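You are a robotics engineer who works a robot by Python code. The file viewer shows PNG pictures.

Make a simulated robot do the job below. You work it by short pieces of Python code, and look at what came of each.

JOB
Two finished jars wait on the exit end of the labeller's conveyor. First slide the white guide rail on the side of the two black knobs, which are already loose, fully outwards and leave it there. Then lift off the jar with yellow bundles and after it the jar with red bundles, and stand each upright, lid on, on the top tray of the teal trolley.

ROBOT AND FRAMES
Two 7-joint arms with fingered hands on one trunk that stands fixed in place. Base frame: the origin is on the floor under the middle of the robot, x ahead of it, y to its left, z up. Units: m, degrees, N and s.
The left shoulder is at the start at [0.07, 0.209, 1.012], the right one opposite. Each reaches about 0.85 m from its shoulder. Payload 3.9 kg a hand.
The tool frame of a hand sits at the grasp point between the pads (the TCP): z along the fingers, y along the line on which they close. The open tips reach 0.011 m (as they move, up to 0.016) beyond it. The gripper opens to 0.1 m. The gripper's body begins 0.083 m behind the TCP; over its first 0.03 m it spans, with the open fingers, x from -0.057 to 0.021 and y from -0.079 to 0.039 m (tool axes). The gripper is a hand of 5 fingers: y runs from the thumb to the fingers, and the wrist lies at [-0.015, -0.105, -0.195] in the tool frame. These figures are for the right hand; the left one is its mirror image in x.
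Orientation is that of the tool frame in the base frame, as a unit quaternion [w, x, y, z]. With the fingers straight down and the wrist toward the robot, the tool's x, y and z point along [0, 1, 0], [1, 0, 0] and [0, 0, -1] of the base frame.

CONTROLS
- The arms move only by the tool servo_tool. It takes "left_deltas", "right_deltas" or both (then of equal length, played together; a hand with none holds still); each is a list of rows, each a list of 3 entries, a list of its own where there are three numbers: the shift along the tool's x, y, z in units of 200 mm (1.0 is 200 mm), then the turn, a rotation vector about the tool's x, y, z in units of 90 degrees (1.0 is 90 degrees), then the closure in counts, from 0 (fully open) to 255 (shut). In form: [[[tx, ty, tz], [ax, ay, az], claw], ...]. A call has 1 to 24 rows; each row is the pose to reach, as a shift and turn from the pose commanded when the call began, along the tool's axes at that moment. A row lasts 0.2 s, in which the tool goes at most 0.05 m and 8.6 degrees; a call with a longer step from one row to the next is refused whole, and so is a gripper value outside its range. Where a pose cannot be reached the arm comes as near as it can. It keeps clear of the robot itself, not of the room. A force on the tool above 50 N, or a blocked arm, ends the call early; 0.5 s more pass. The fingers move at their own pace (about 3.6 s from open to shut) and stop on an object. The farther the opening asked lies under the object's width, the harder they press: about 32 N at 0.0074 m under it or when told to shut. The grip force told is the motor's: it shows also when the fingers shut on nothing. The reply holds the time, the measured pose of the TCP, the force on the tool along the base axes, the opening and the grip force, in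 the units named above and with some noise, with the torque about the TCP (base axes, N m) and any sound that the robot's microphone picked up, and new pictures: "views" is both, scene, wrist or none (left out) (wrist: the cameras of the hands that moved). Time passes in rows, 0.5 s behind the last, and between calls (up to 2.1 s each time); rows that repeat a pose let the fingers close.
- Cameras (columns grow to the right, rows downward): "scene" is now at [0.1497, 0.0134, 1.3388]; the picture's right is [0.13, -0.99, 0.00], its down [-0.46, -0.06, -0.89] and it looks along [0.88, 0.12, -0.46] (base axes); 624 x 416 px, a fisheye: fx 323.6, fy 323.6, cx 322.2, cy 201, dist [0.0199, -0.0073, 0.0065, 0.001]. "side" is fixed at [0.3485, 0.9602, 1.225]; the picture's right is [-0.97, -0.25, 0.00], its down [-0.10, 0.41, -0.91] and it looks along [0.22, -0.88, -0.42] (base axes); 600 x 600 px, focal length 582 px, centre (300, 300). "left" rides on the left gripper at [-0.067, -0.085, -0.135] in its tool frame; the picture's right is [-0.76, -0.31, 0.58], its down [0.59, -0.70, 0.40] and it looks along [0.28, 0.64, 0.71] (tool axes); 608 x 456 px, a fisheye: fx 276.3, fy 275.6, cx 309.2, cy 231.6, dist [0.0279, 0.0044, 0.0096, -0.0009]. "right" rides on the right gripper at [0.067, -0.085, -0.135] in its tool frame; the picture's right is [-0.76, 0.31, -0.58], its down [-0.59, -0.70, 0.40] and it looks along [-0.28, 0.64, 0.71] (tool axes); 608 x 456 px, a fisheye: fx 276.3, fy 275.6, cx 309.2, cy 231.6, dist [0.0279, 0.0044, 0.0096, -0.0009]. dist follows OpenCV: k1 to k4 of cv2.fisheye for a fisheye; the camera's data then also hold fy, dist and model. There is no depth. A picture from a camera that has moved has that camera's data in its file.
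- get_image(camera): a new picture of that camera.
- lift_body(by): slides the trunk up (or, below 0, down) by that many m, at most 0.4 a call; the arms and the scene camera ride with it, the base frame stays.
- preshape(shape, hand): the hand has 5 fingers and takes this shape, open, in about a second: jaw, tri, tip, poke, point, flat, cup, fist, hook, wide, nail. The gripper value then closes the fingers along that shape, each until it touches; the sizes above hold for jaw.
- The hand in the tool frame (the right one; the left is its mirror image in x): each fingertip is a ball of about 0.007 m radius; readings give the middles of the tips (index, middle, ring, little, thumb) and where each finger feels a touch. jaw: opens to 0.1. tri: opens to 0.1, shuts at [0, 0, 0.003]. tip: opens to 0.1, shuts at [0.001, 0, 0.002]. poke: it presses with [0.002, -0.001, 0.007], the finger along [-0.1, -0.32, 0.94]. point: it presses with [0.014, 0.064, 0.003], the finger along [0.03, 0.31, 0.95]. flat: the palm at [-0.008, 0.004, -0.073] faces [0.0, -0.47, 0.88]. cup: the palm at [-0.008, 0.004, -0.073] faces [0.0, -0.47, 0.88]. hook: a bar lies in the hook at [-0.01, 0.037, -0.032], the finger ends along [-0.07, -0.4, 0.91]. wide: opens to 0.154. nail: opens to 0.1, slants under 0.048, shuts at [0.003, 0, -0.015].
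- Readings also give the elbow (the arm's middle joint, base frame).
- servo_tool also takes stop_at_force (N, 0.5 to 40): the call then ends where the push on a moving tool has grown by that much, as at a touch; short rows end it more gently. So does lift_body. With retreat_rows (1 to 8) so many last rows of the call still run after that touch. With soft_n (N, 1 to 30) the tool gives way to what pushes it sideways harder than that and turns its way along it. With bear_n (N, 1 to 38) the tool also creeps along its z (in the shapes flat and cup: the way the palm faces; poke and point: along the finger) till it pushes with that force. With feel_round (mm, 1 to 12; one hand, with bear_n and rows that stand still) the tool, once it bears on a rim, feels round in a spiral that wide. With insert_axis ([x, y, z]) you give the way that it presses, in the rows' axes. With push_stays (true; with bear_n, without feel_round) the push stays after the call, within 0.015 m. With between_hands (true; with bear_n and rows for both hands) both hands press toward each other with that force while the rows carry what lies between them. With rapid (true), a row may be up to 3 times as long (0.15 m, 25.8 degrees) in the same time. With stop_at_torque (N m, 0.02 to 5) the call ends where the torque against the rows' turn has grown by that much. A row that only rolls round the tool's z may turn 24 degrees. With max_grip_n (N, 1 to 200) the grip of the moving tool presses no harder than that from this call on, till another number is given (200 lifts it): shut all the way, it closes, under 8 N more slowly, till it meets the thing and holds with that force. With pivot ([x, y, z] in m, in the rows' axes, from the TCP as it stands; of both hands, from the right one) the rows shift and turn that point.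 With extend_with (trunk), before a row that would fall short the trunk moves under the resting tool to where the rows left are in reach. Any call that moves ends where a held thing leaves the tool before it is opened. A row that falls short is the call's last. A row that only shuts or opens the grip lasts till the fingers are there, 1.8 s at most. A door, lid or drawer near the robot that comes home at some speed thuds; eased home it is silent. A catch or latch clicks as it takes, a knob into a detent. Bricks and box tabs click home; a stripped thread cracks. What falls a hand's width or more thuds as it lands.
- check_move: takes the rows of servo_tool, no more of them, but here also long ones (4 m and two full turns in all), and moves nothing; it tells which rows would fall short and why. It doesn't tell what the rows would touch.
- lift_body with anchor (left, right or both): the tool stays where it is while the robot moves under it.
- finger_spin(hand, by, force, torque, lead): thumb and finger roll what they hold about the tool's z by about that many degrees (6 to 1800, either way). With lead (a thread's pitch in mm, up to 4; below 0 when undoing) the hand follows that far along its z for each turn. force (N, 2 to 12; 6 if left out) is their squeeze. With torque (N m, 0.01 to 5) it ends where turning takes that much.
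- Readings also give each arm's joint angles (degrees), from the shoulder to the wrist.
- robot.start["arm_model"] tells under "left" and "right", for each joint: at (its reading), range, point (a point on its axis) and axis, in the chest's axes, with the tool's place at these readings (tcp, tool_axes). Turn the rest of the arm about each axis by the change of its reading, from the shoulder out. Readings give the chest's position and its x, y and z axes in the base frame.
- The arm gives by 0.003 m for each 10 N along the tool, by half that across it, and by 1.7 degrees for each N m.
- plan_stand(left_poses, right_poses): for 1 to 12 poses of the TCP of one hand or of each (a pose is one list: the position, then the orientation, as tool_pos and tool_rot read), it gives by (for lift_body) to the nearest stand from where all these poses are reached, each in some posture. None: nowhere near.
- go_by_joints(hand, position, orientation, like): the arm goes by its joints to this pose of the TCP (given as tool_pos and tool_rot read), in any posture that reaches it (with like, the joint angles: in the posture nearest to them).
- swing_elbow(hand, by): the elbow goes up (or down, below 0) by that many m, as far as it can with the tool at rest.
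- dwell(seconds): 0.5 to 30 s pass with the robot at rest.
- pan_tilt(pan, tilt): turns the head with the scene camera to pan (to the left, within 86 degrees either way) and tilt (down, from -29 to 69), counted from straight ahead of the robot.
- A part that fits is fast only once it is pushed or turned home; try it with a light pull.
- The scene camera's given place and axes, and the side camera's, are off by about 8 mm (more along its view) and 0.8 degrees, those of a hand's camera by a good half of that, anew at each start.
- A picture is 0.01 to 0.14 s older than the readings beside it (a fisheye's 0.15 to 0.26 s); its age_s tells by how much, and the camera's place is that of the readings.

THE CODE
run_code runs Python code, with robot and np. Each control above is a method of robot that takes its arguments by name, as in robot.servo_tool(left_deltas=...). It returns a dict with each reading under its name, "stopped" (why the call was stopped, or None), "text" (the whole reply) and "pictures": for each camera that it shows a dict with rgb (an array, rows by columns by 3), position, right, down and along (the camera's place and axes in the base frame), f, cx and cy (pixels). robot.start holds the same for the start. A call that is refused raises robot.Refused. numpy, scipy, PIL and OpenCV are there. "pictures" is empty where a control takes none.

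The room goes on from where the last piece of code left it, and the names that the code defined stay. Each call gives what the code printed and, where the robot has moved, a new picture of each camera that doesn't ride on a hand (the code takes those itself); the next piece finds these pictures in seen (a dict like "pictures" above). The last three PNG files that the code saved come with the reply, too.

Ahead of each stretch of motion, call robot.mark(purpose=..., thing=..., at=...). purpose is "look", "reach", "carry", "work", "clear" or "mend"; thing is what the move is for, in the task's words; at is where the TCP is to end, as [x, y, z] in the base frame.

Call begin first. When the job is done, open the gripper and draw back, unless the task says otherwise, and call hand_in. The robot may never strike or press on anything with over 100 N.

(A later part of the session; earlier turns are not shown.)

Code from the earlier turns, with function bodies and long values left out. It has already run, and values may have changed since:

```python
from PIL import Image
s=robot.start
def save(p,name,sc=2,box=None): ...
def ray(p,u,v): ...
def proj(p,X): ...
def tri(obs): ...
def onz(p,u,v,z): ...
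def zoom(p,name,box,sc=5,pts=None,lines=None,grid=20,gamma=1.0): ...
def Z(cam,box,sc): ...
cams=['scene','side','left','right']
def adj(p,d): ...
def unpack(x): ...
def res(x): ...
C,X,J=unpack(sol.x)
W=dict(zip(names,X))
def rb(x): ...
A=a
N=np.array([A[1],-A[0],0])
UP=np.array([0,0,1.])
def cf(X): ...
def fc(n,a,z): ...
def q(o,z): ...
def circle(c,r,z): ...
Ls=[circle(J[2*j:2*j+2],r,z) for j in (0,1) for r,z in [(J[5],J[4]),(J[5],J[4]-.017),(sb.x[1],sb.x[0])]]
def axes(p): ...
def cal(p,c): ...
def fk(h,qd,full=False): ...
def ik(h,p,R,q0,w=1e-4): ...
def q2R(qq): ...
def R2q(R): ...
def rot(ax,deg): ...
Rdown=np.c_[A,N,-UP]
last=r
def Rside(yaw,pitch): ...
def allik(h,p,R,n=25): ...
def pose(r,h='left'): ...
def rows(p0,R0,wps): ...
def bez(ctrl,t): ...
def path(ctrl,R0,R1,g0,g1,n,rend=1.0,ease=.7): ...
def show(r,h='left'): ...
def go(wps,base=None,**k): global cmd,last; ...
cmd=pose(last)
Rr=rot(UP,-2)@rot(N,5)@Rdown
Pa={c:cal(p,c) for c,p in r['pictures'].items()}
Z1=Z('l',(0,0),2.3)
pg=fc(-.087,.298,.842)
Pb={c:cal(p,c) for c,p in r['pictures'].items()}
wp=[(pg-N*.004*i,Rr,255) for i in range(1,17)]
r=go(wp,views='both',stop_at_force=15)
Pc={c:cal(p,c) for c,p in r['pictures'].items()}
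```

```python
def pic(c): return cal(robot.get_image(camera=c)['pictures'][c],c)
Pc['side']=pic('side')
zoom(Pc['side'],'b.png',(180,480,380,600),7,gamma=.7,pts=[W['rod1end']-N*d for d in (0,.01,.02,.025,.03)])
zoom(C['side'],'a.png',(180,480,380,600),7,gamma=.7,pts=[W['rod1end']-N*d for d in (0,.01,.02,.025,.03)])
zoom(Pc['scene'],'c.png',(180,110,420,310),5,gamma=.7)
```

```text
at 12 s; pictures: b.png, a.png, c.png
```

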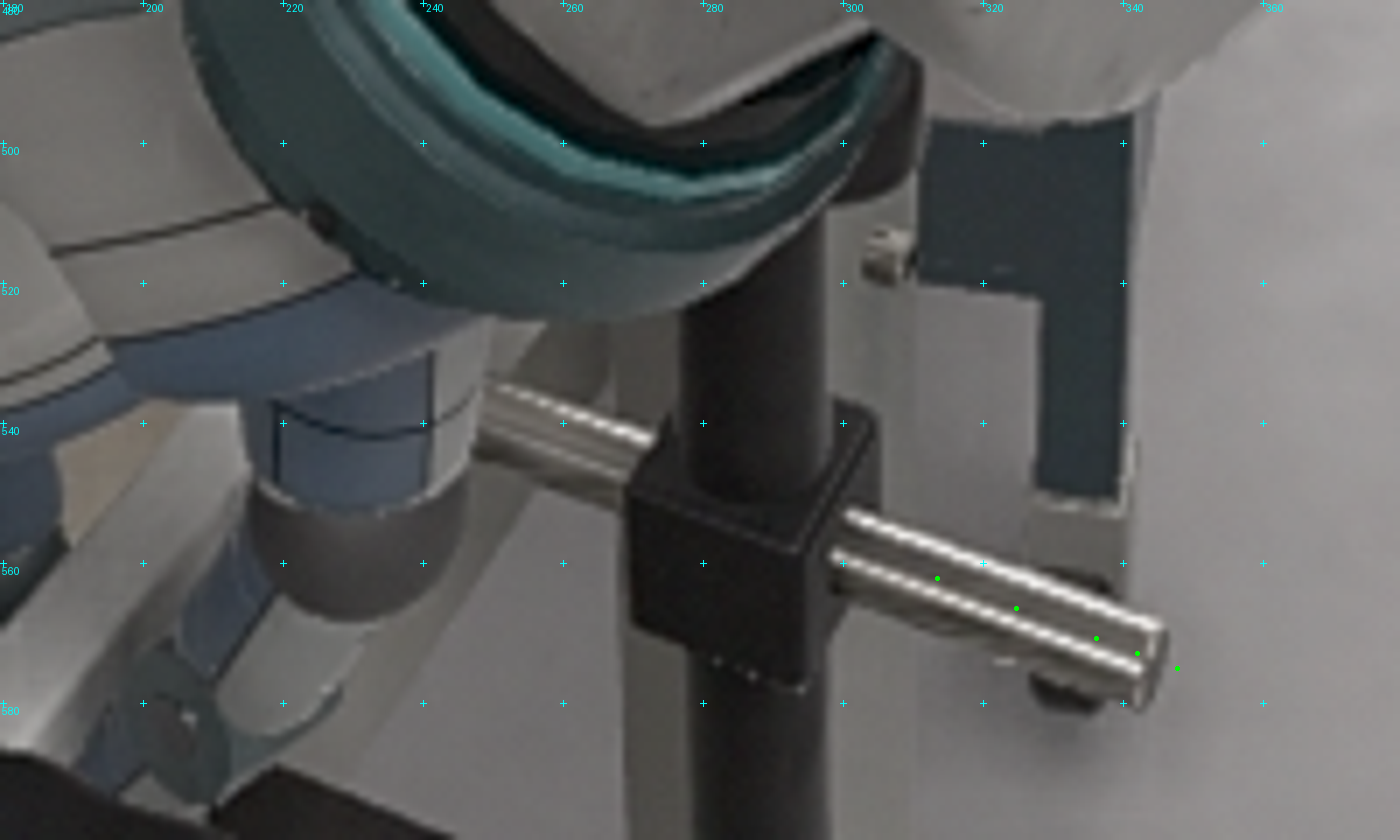

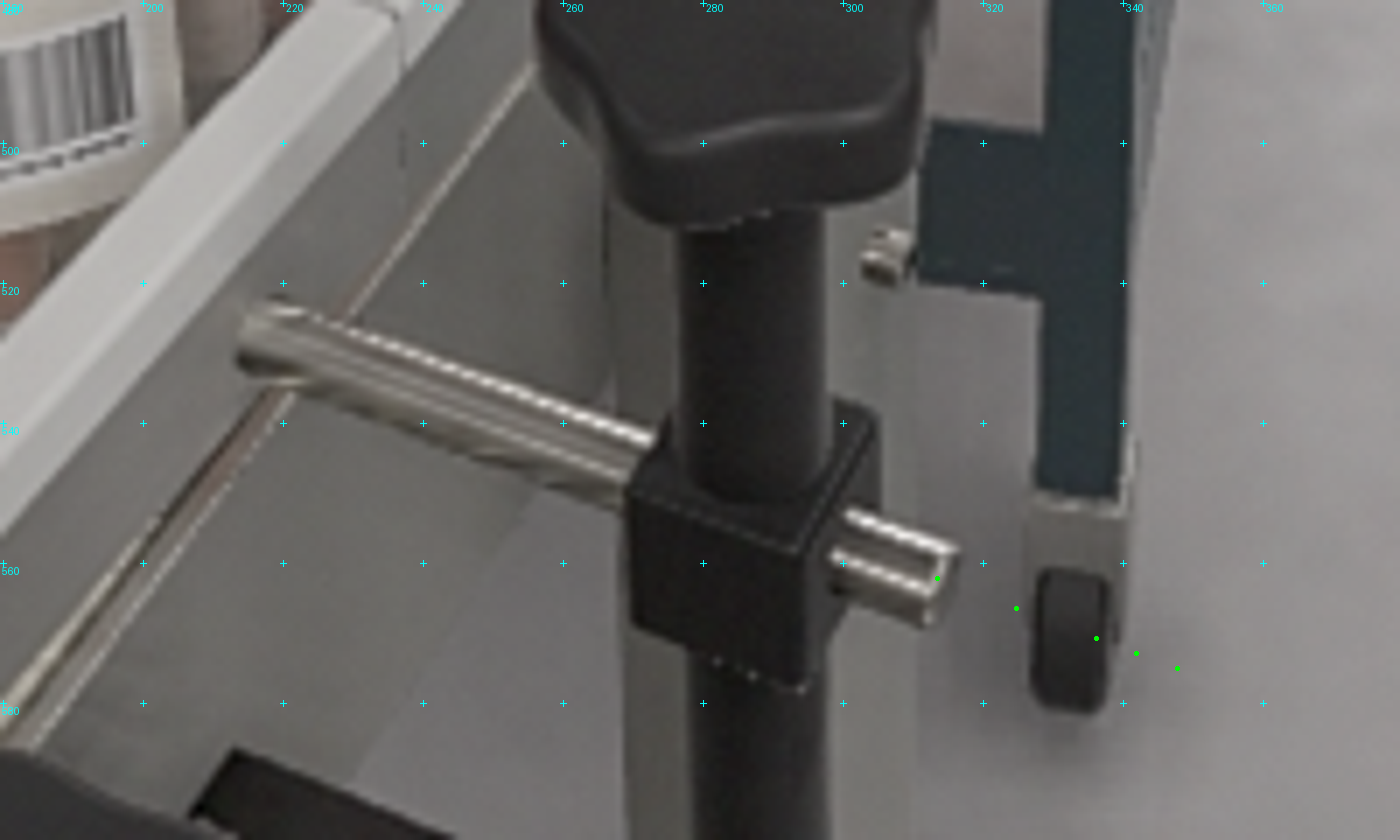

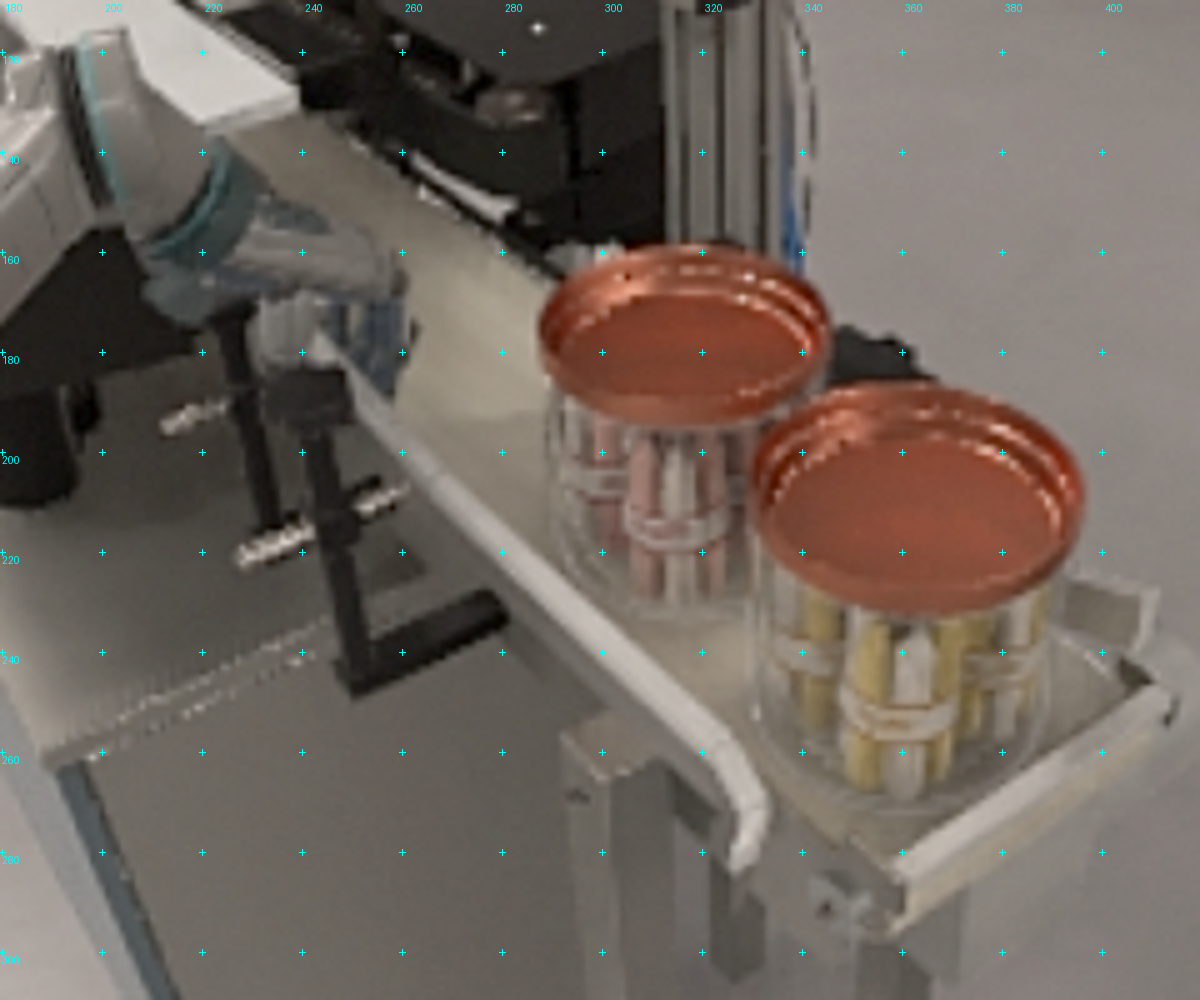

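```python
p1=pose(last)[0];cmd=(p1,Rr)
robot.mark(purpose="work",thing="white guide rail",at=[float(v) for v in p1-.004*N])
wp=[(p1-N*.002*i,Rr,255) for i in range(1,15)]
r=go(wp,views='none',stop_at_force=16)
zoom(pic('side'),'b.png',(180,480,380,600),7,gamma=.7,pts=[W['rod1end']-N*d for d in (0,.01,.02,.025,.03)])
```

```text
t 13.9 stop stopped in row 7 (left hand): the force on the tool changed by as much as was asked; the commanded pose now lies on the row's line, as far along as the tool got | pos [0.5009 0.6771 0.8391] cf [-0.119   0.2953  0.8391] z [ 0.0106  0.0869 -0.9962] y [ 0.9708 -0.2397 -0.0106]
left_tool_pos: [0.5009, 0.6771, 0.8391]
left_tool_rot: [-0.031, 0.787, 0.616, 0.031]
left_contact_force: [10.1, 0.0, -4.0]
left_moment: [-0.03, 0.27, -0.3]
left_width: 0.0106
left_grasp_force: 19.9
left_shape: jaw
left_fingertips: [[-0.0053, 0.0181, 0.0044], [0.0104, 0.0168, 0.0041], [0.027, 0.0201, 0.0007], [0.0431, 0.0194, -0.0114], [-0.0001, -0.0005, 0.0001]]
left_touch: [[-0.0051, 0.0155, -0.0034], [0.0109, 0.0158, -0.0029], [0.0278, 0.0147, -0.0012], [0.0431, 0.0152, -0.011], [0.0001, 0.0048, -0.0001]]
left_joint angles: [111.9, 82.8, 68.9, 50.5, 95.4, 76.4, 104.8]
left_elbow: [0.1317, 0.4911, 1.0248]
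left joints allow a turn about the tool's z of: [20.0, -40.0]
chest position: [0.0028, 0.0015, 1.0106]
stopped in row 7 (left hand): the force on the tool changed by as much as was asked; the commanded pose now lies on the row's line, as far along as the tool got
at 14 s; pictures: scene, side, b.png
```

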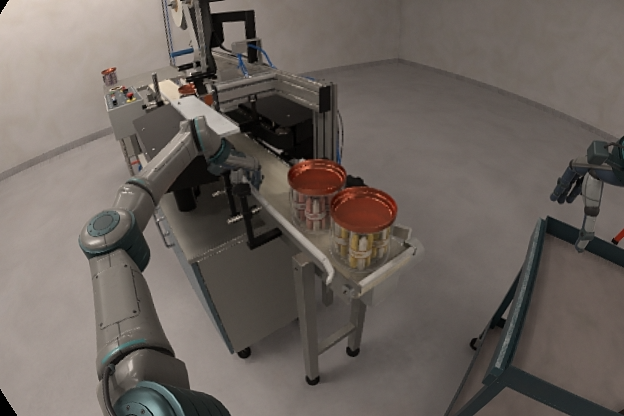

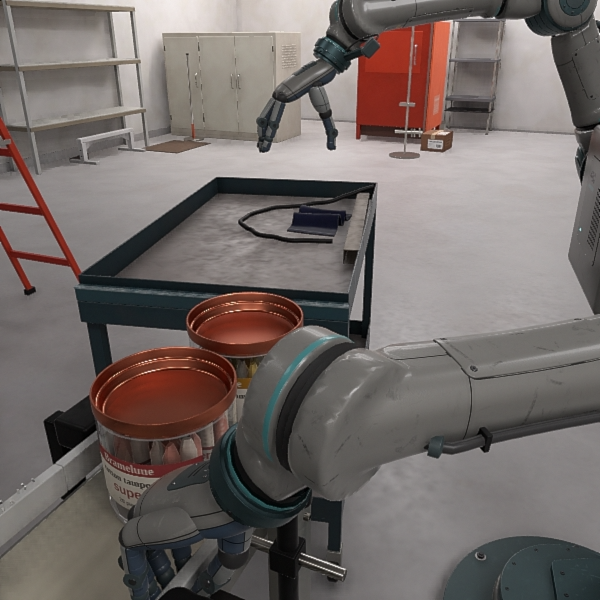

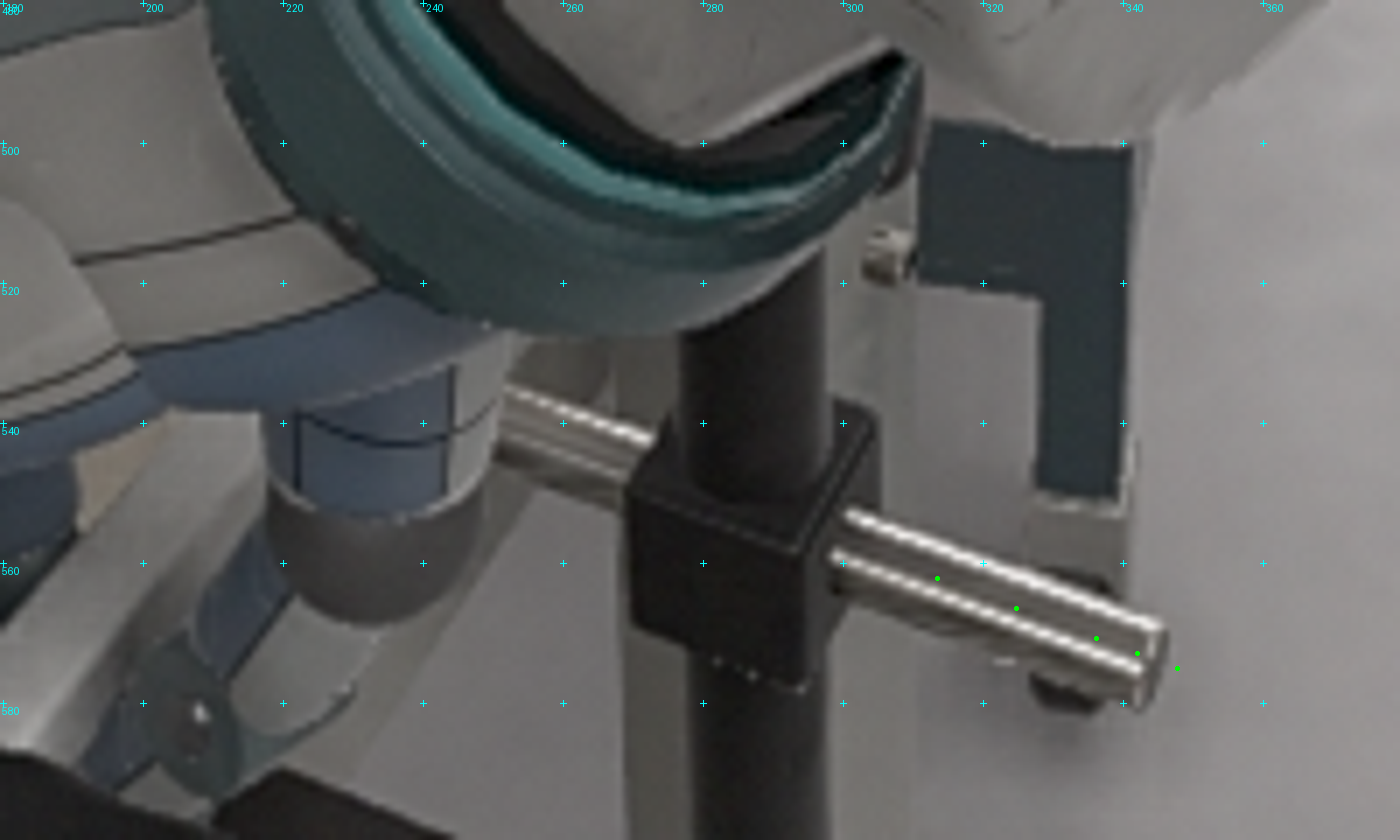

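```python
p1,R1=pose(last);cmd=(p1,R1)
w1=np.array([.46,.55,1.02]);Rw=rot(UP,22)@rot(A,-8)@Rdown
robot.mark(purpose="clear",thing="white guide rail",at=[float(v) for v in w1])
p2=p1+.004*N
wp=[(p1,R1,135),(p2+[0,0,.008],R1,135),(p2+[0,0,.028],R1,135),(p2+[0,0,.055],R1,135)]+path([p2+[0,0,.055],p2+[0,0,.18],w1],R1,Rw,135,60,9,ease=.2)
r=go(wp)
if not r['stopped']:
    robot.mark(purpose="reach",thing="jar with yellow bundles",at=[float(v) for v in fc(0,0,.875)])
    last=r=robot.preshape(shape='wide',hand='left');show(r)
    Pw={c:pic(c) for c in cams};rw=r
    save(Pw['left'],'a.png');zoom(Pw['side'],'b.png',(80,130,400,400),4.5,gamma=.75);zoom(Pw['scene'],'c.png',(160,30,340,200),6,gamma=.7)
```

```text
t 20.1 stop None | pos [0.4565 0.5495 1.0214] cf [-0.1407  0.1619  1.0214] z [ 0.147   0.0305 -0.9887] y [0.9645 0.2175 0.1501]
left_tool_pos: [0.4565, 0.5495, 1.0214]
left_tool_rot: [0.048, 0.623, 0.779, 0.058]
left_contact_force: [0.7, -0.2, 0.0]
left_moment: [0.0, 0.0, 0.01]
left_width: 0.0757
left_grasp_force: 0.1
left_shape: jaw
left_fingertips: [[-0.0062, 0.0455, 0.0027], [0.0113, 0.0447, 0.004], [0.0278, 0.0452, -0.0003], [0.0435, 0.0451, -0.0174], [-0.0002, -0.0459, 0.0031]]
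left_joint angles: [138.8, 100.3, 79.4, 98.8, 48.4, 100.3, 157.8]
left_elbow: [0.0582, 0.4998, 0.9932]
left joints allow a turn about the tool's z of: [90.0, -10.0]
chest position: [0.0, -0.0002, 1.0116]
t 21.0 stop None | pos [0.4566 0.5494 1.0214] cf [-0.1406  0.1618  1.0214] z [ 0.147   0.0305 -0.9887] y [0.9645 0.2175 0.1501]
left_tool_pos: [0.4566, 0.5494, 1.0214]
left_tool_rot: [0.048, 0.623, 0.779, 0.058]
left_contact_force: [0.3, -0.5, 0.0]
left_moment: [-0.01, 0.05, -0.03]
left_width: 0.1532
left_grasp_force: 0.0
left_shape: wide
left_fingertips: [[-0.0067, 0.0825, -0.02], [0.0113, 0.0827, -0.0151], [0.0273, 0.0821, -0.0183], [0.046, 0.0729, -0.0393], [0.0012, -0.0843, -0.0117]]
left_joint angles: [138.8, 100.3, 79.4, 98.8, 48.4, 100.2, 157.8]
left_elbow: [0.0582, 0.4998, 0.9932]
chest position: [0.0001, -0.0002, 1.0116]
at 21 s; pictures: scene, side, a.png, b.png, c.png
```

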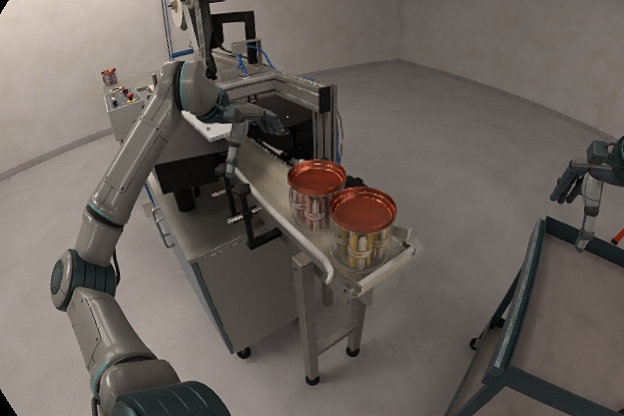

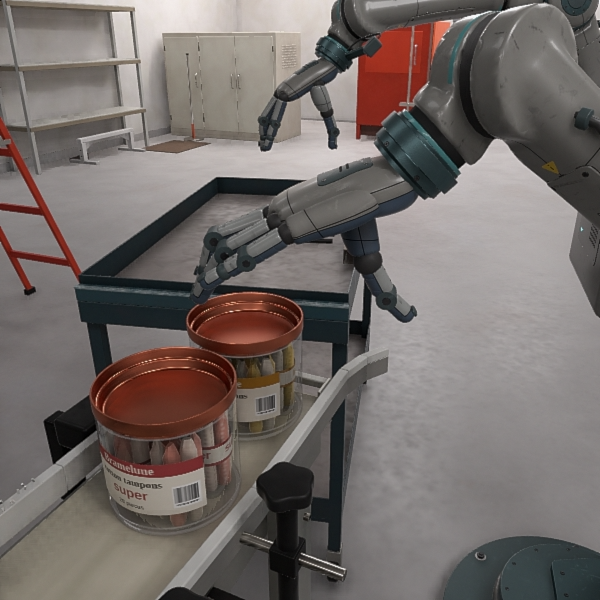

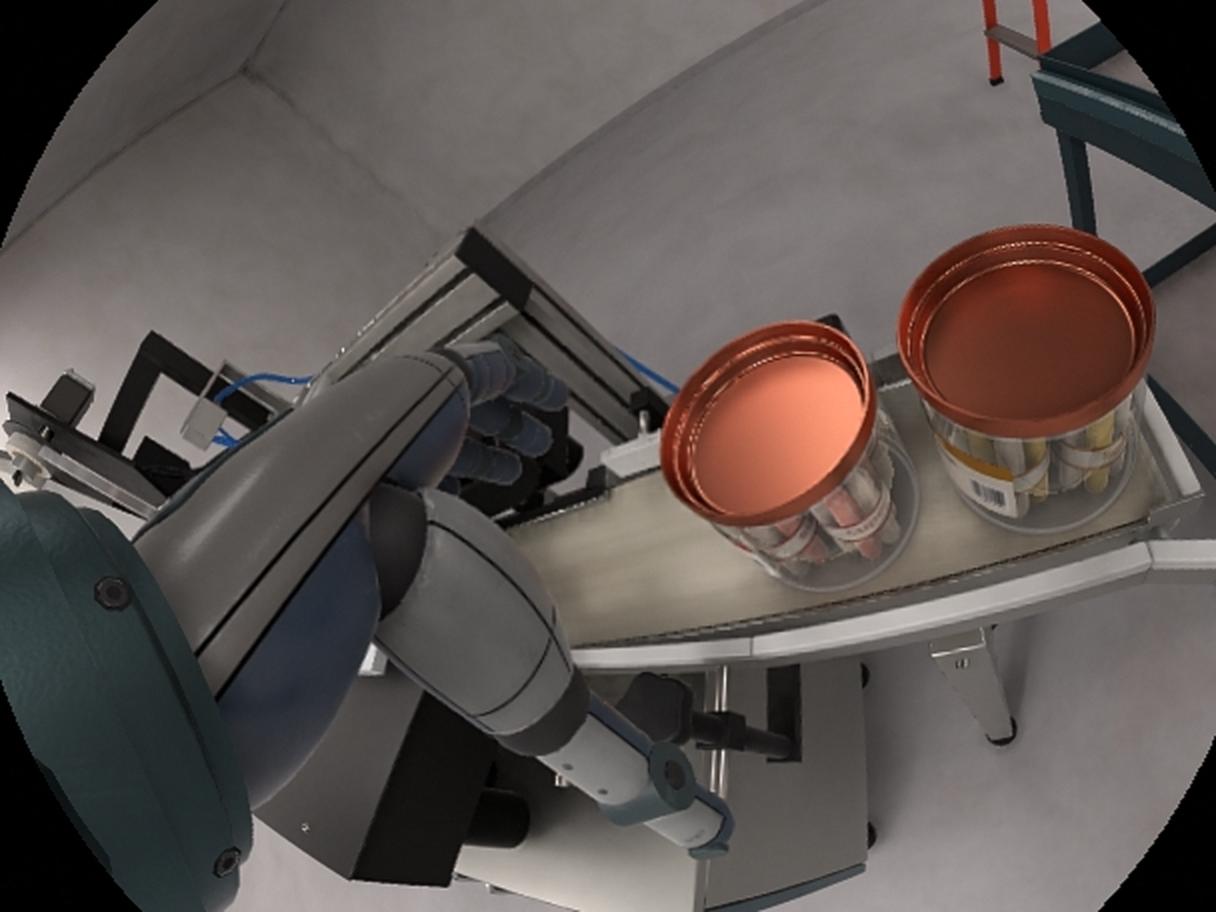

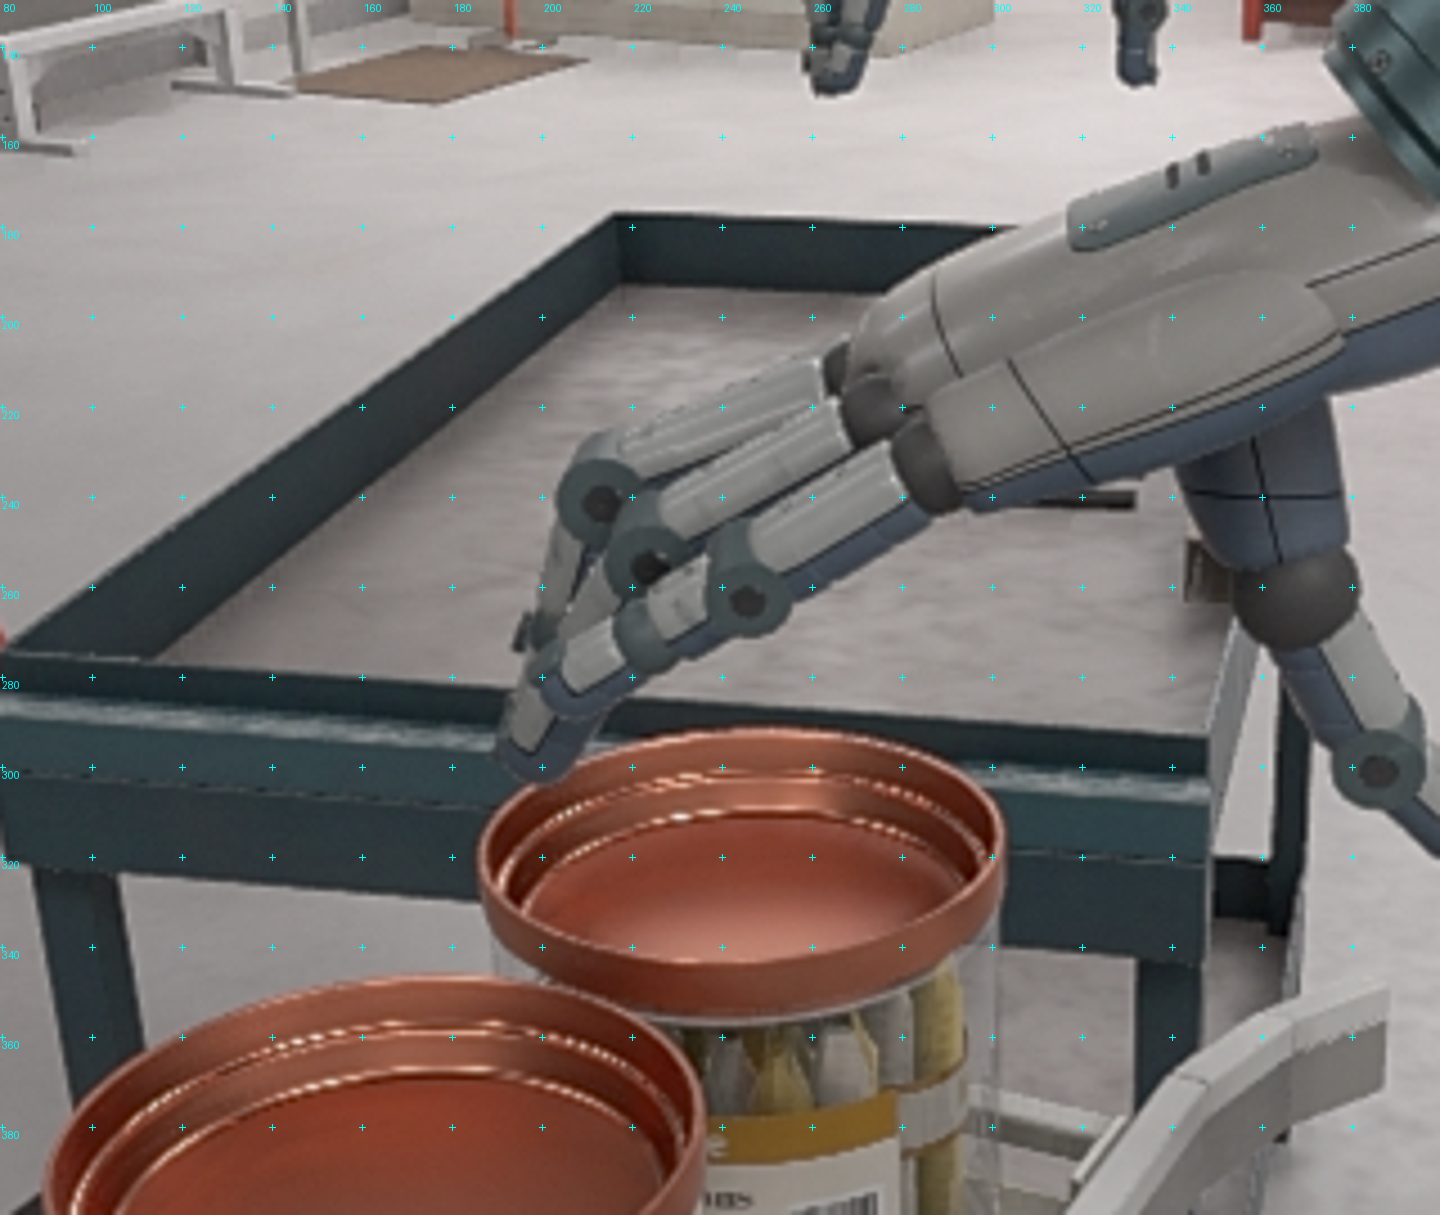

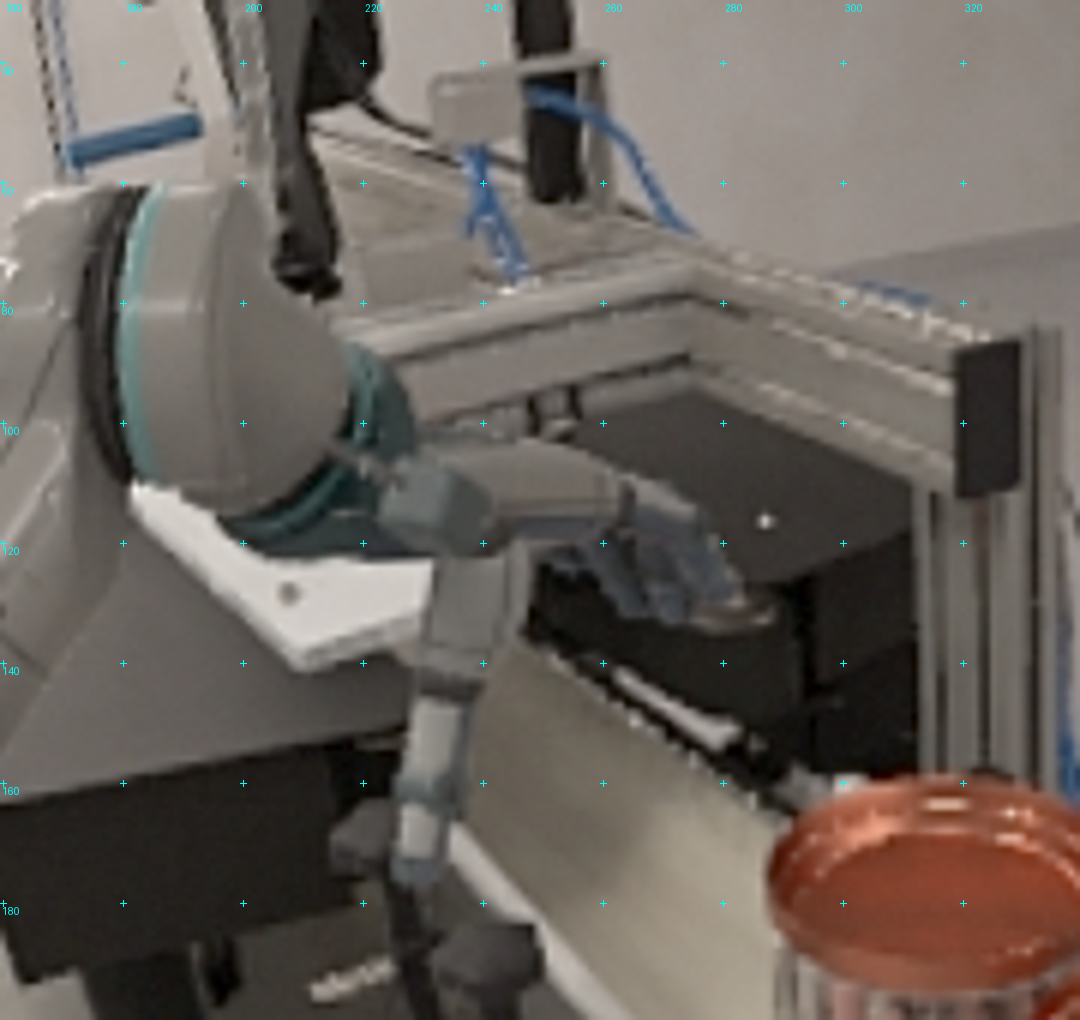

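```python
pw,Rw=pose(rw)
def tl(p,u,v,x,pr=(pw,Rw)):
    o=pr[1].T@(p['position']-pr[0]);d=pr[1].T@ray(p,u,v);return o+d*(x-o[0])/d[0]
Zs=Z('side',(80,130),4.5)
for nm,xy,x in [('thumb IP',(1378,770),.008),('thumb MCP',(1297,597),0.0),('th in1',(1175,465),0),('th in2',(1205,545),0),('th in3',(1240,625),0),('th in4',(1290,700),0),('th in5',(1338,785),0),('th in6',(1420,845),0),('th out',(1348,540),0),
 ('mid PIP',(600,502),.019),('ring PIP',(650,567),.035),('lit PIP',(748,602),.053),('ring tip',(535,755),.0273),('lit tip',(565,690),.046),('lit MCP',(930,465),.047),('palm edge',(1000,510),.052),('palm edge',(1150,475),.052),('palm edge',(1350,390),.047),('lit under',(850,572),.048)]:
    print(nm,tl(Pw['side'],*Zs(*xy)[1:],x))
tips=np.array(rw['left_fingertips'])
def tcirc(cy,cz,r,x): t=np.linspace(0,2*np.pi,80);return (np.c_[np.full(80,x),cy+r*np.cos(t),cz+r*np.sin(t)])@Rw.T+pw
zoom(Pw['side'],'a.png',(170,80,500,400),4,gamma=.75,pts=tips@Rw.T+pw,lines=[tcirc(.012,.008,.068,0)])
zoom(Pw['left'],'b.png',(150,140,500,456),4,gamma=.65,pts=tips@Rw.T+pw,lines=[tcirc(.012,.008,.068,0)])
zoom(Pw['scene'],'c.png',(190,60,320,210),7,gamma=.7,pts=tips@Rw.T+pw,lines=[tcirc(.012,.008,.068,0)])
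```

```text
thumb IP [ 0.008  -0.0711 -0.0248]
thumb MCP [ 0.     -0.052  -0.0514]
th in1 [ 0.     -0.027  -0.0716]
th in2 [ 0.     -0.0346 -0.0583]
th in3 [ 0.     -0.0433 -0.0447]
th in4 [ 0.     -0.0546 -0.0321]
th in5 [ 0.     -0.0663 -0.0172]
th in6 [ 0.     -0.0832 -0.0078]
th out [ 0.     -0.0586 -0.063 ]
mid PIP [ 0.019   0.0666 -0.0567]
ring PIP [ 0.035   0.0556 -0.0531]
lit PIP [ 0.053   0.0382 -0.057 ]
ring tip [ 0.0273  0.0726 -0.0133]
lit tip [ 0.046   0.0658 -0.0346]
lit MCP [ 0.047   0.0137 -0.081 ]
palm edge [ 0.052   0.0023 -0.0773]
palm edge [ 0.052  -0.0189 -0.0863]
palm edge [ 0.047  -0.0463 -0.1024]
lit under [ 0.048   0.0235 -0.0623]
at 21 s; pictures: a.png, b.png, c.png
```

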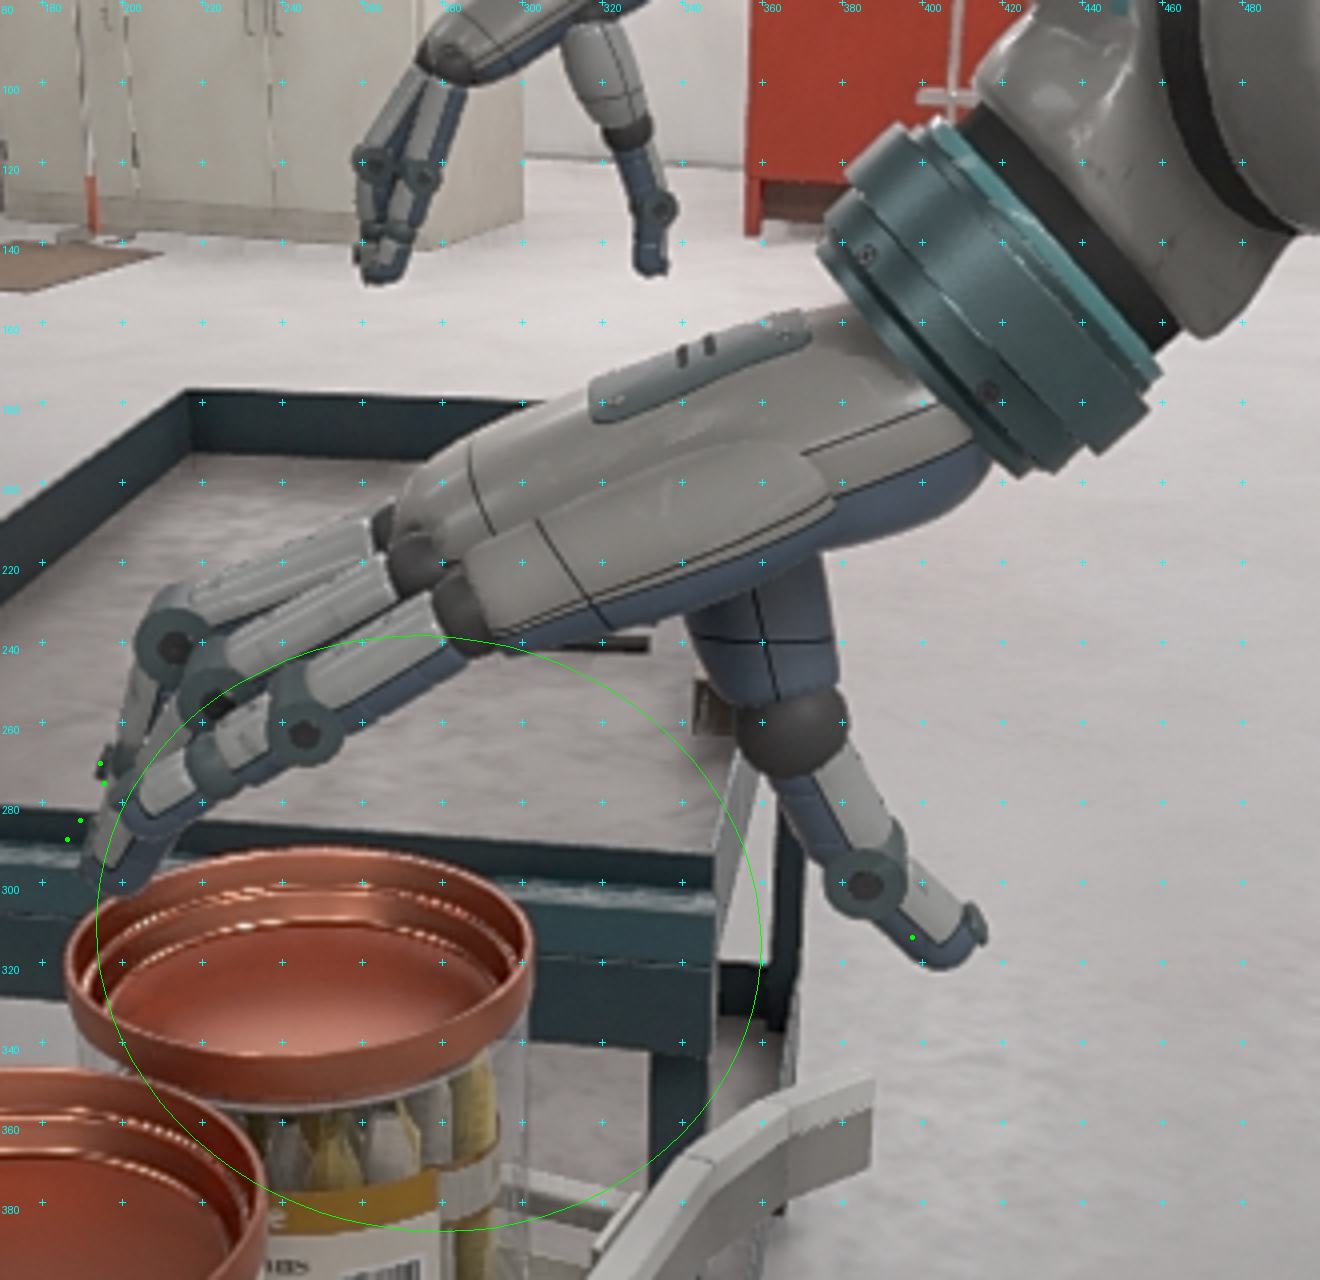

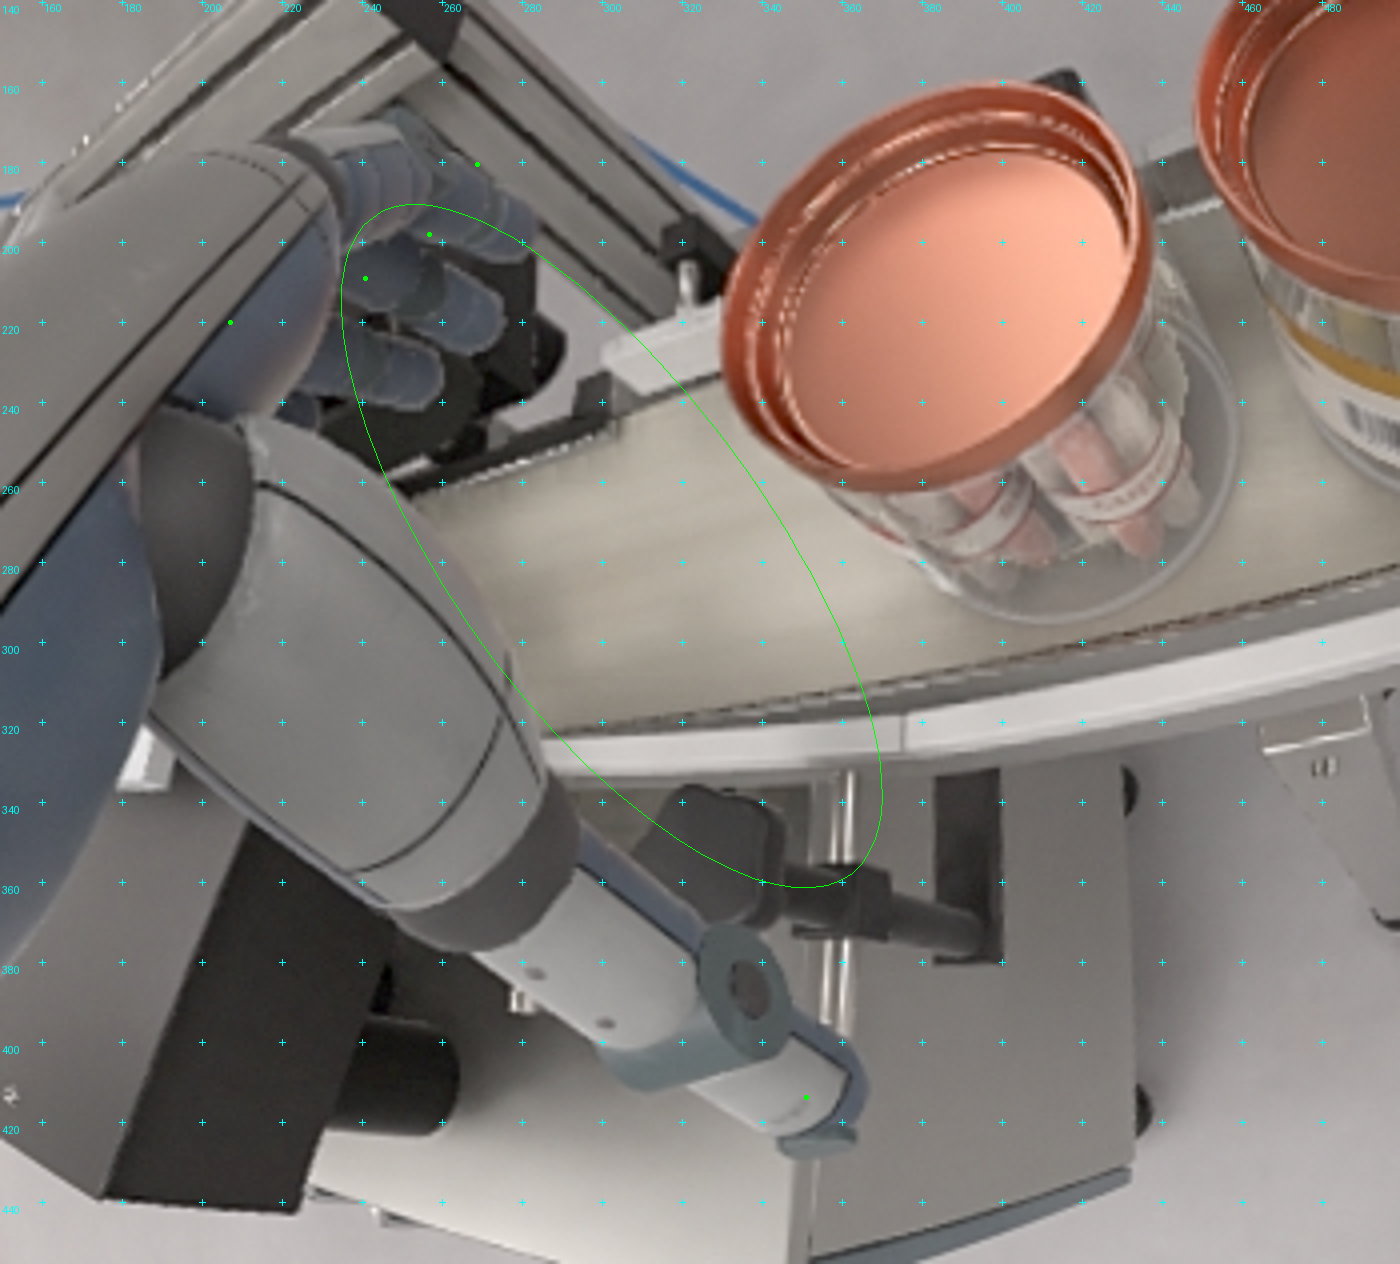

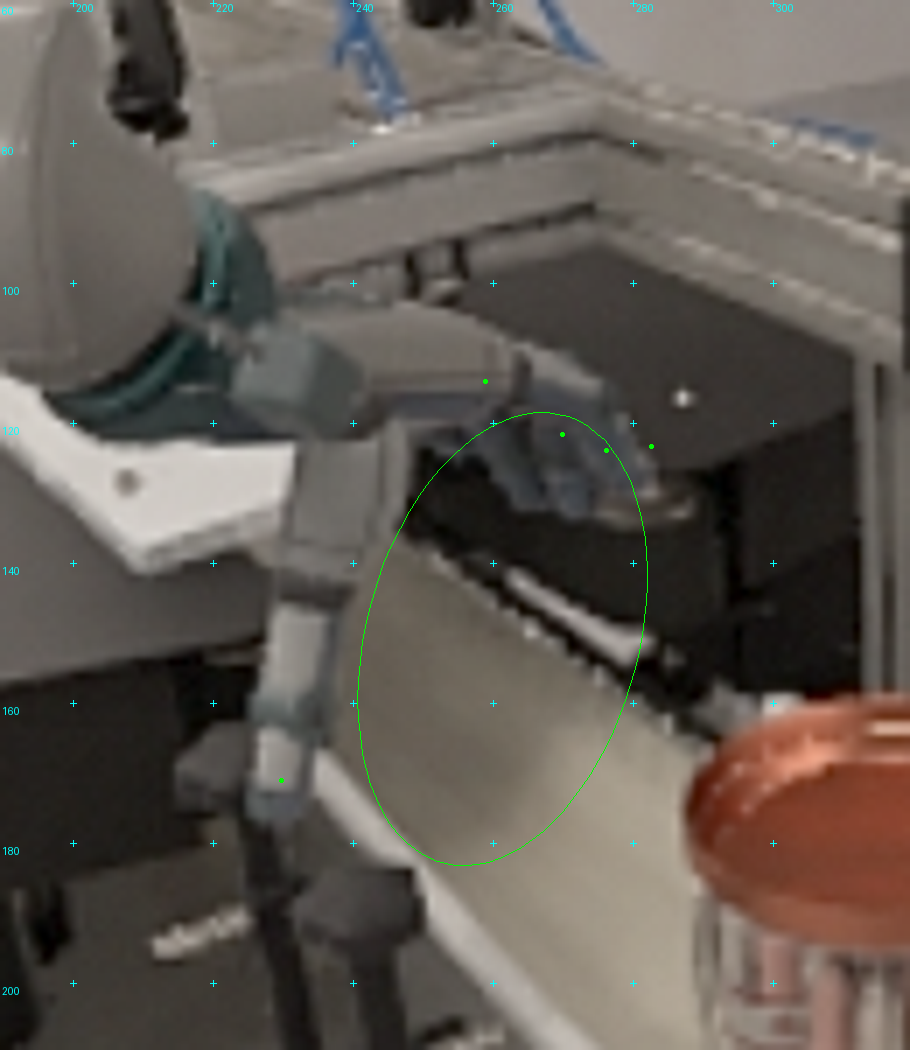

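```python
def tipsW(r,h): p,R=pose(r,h);return np.array(r[h+'_fingertips'])@R.T+p
def ball(p,c,rad=.007):
    d=c-p['position'];d/=np.linalg.norm(d);u=np.cross(d,[.3,.2,1]);u/=np.linalg.norm(u);v=np.cross(d,u);t=np.linspace(0,2*np.pi,30)
    return c+rad*(np.outer(np.cos(t),u)+np.outer(np.sin(t),v))
T0=np.r_[tipsW(s,'left'),tipsW(s,'right')]
def tile(items,name):
    ims=[]
    for p,box,sc,T in items:
        zoom(p,'/tmp/t.png',box,sc,gamma=.65,lines=[ball(p,c) for c in T],grid=10);ims.append(Image.open('/tmp/t.png').copy())
    o=Image.new('RGB',(sum(i.width for i in ims),max(i.height for i in ims)));x=0
    for i in ims:o.paste(i,(x,0));x+=i.width
    o.save(name)
tile([(C['left'],(245,200,315,265),10,T0[:5]),(C['left'],(315,345,380,410),10,T0[:5])],'a.png')
tile([(C['side'],(250,120,380,190),8,T0),(C['side'],(460,120,500,190),8,T0)],'b.png')
tile([(C['scene'],(340,190,410,265),9,T0),(C['scene'],(5,200,70,275),9,T0)],'c.png')
```

```text
at 21 s; pictures: b.png, t.png, c.png
```

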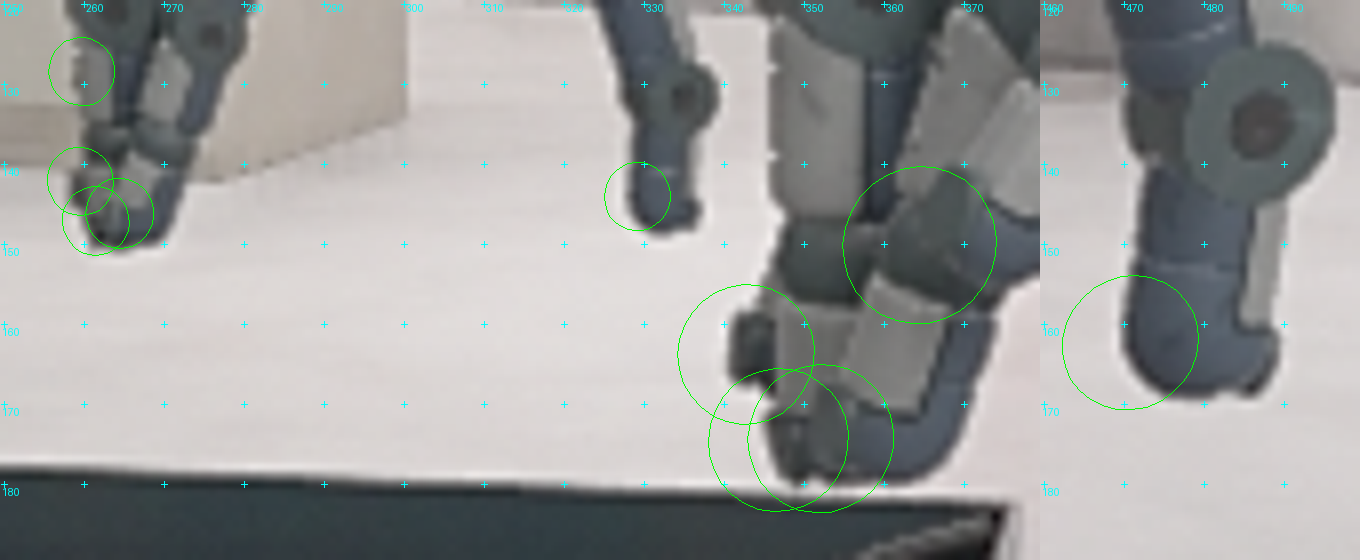

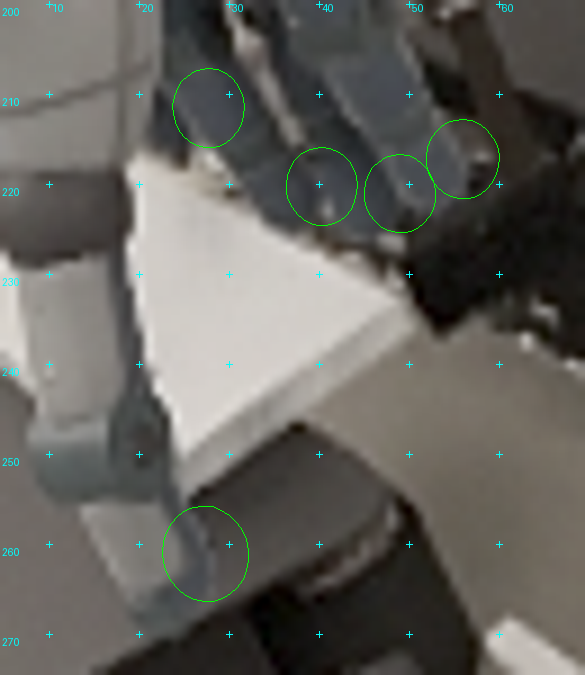

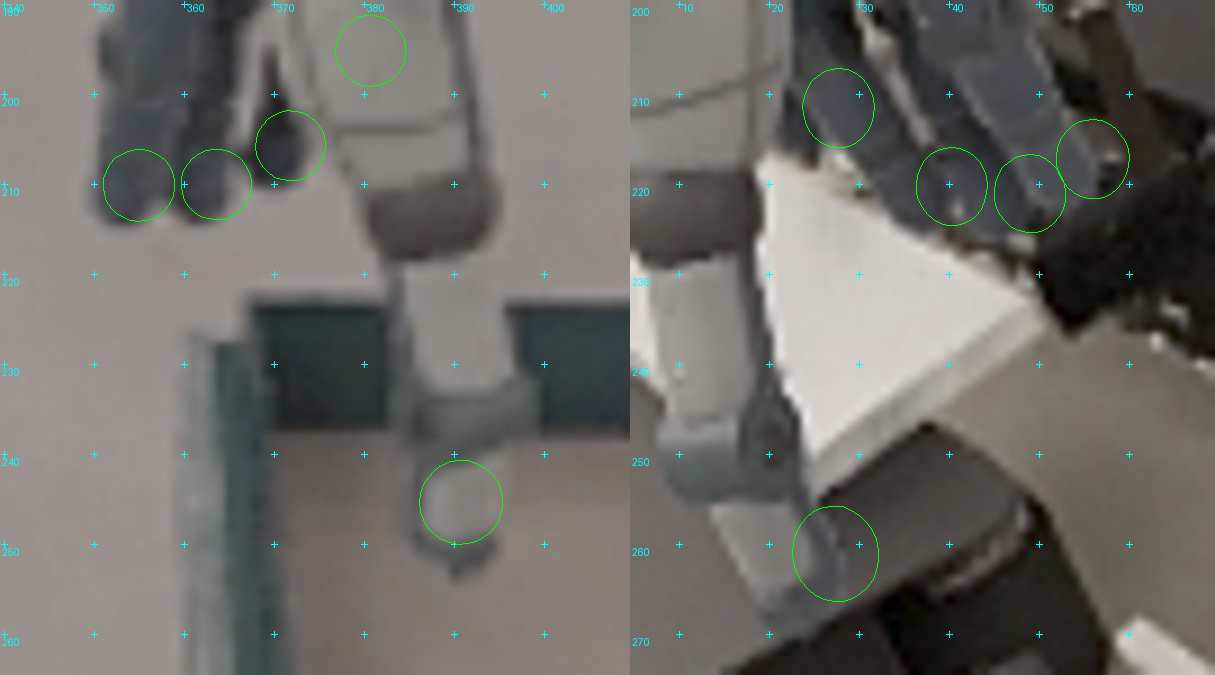

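```python
def tile(items,name):
    ims=[]
    for p,box,sc,T in items:
        zoom(p,'/tmp/t.bmp',box,sc,gamma=.65,lines=[ball(p,c) for c in T],grid=10);ims.append(Image.open('/tmp/t.bmp').copy())
    o=Image.new('RGB',(sum(i.width for i in ims),max(i.height for i in ims)));x=0
    for i in ims:o.paste(i,(x,0));x+=i.width
    o.save(name)
tile([(C['left'],(245,200,315,265),10,T0[:5]),(C['left'],(315,345,380,410),10,T0[:5])],'a.png')
tile([(C['right'],(300,190,370,255),10,T0[5:]),(C['right'],(235,345,300,410),10,T0[5:])],'b.png')
zoom(Pw['left'],'c.png',(310,90,608,350),5,gamma=.8,lines=Ls)
```

```text
at 21 s; pictures: a.png, b.png, c.png
```

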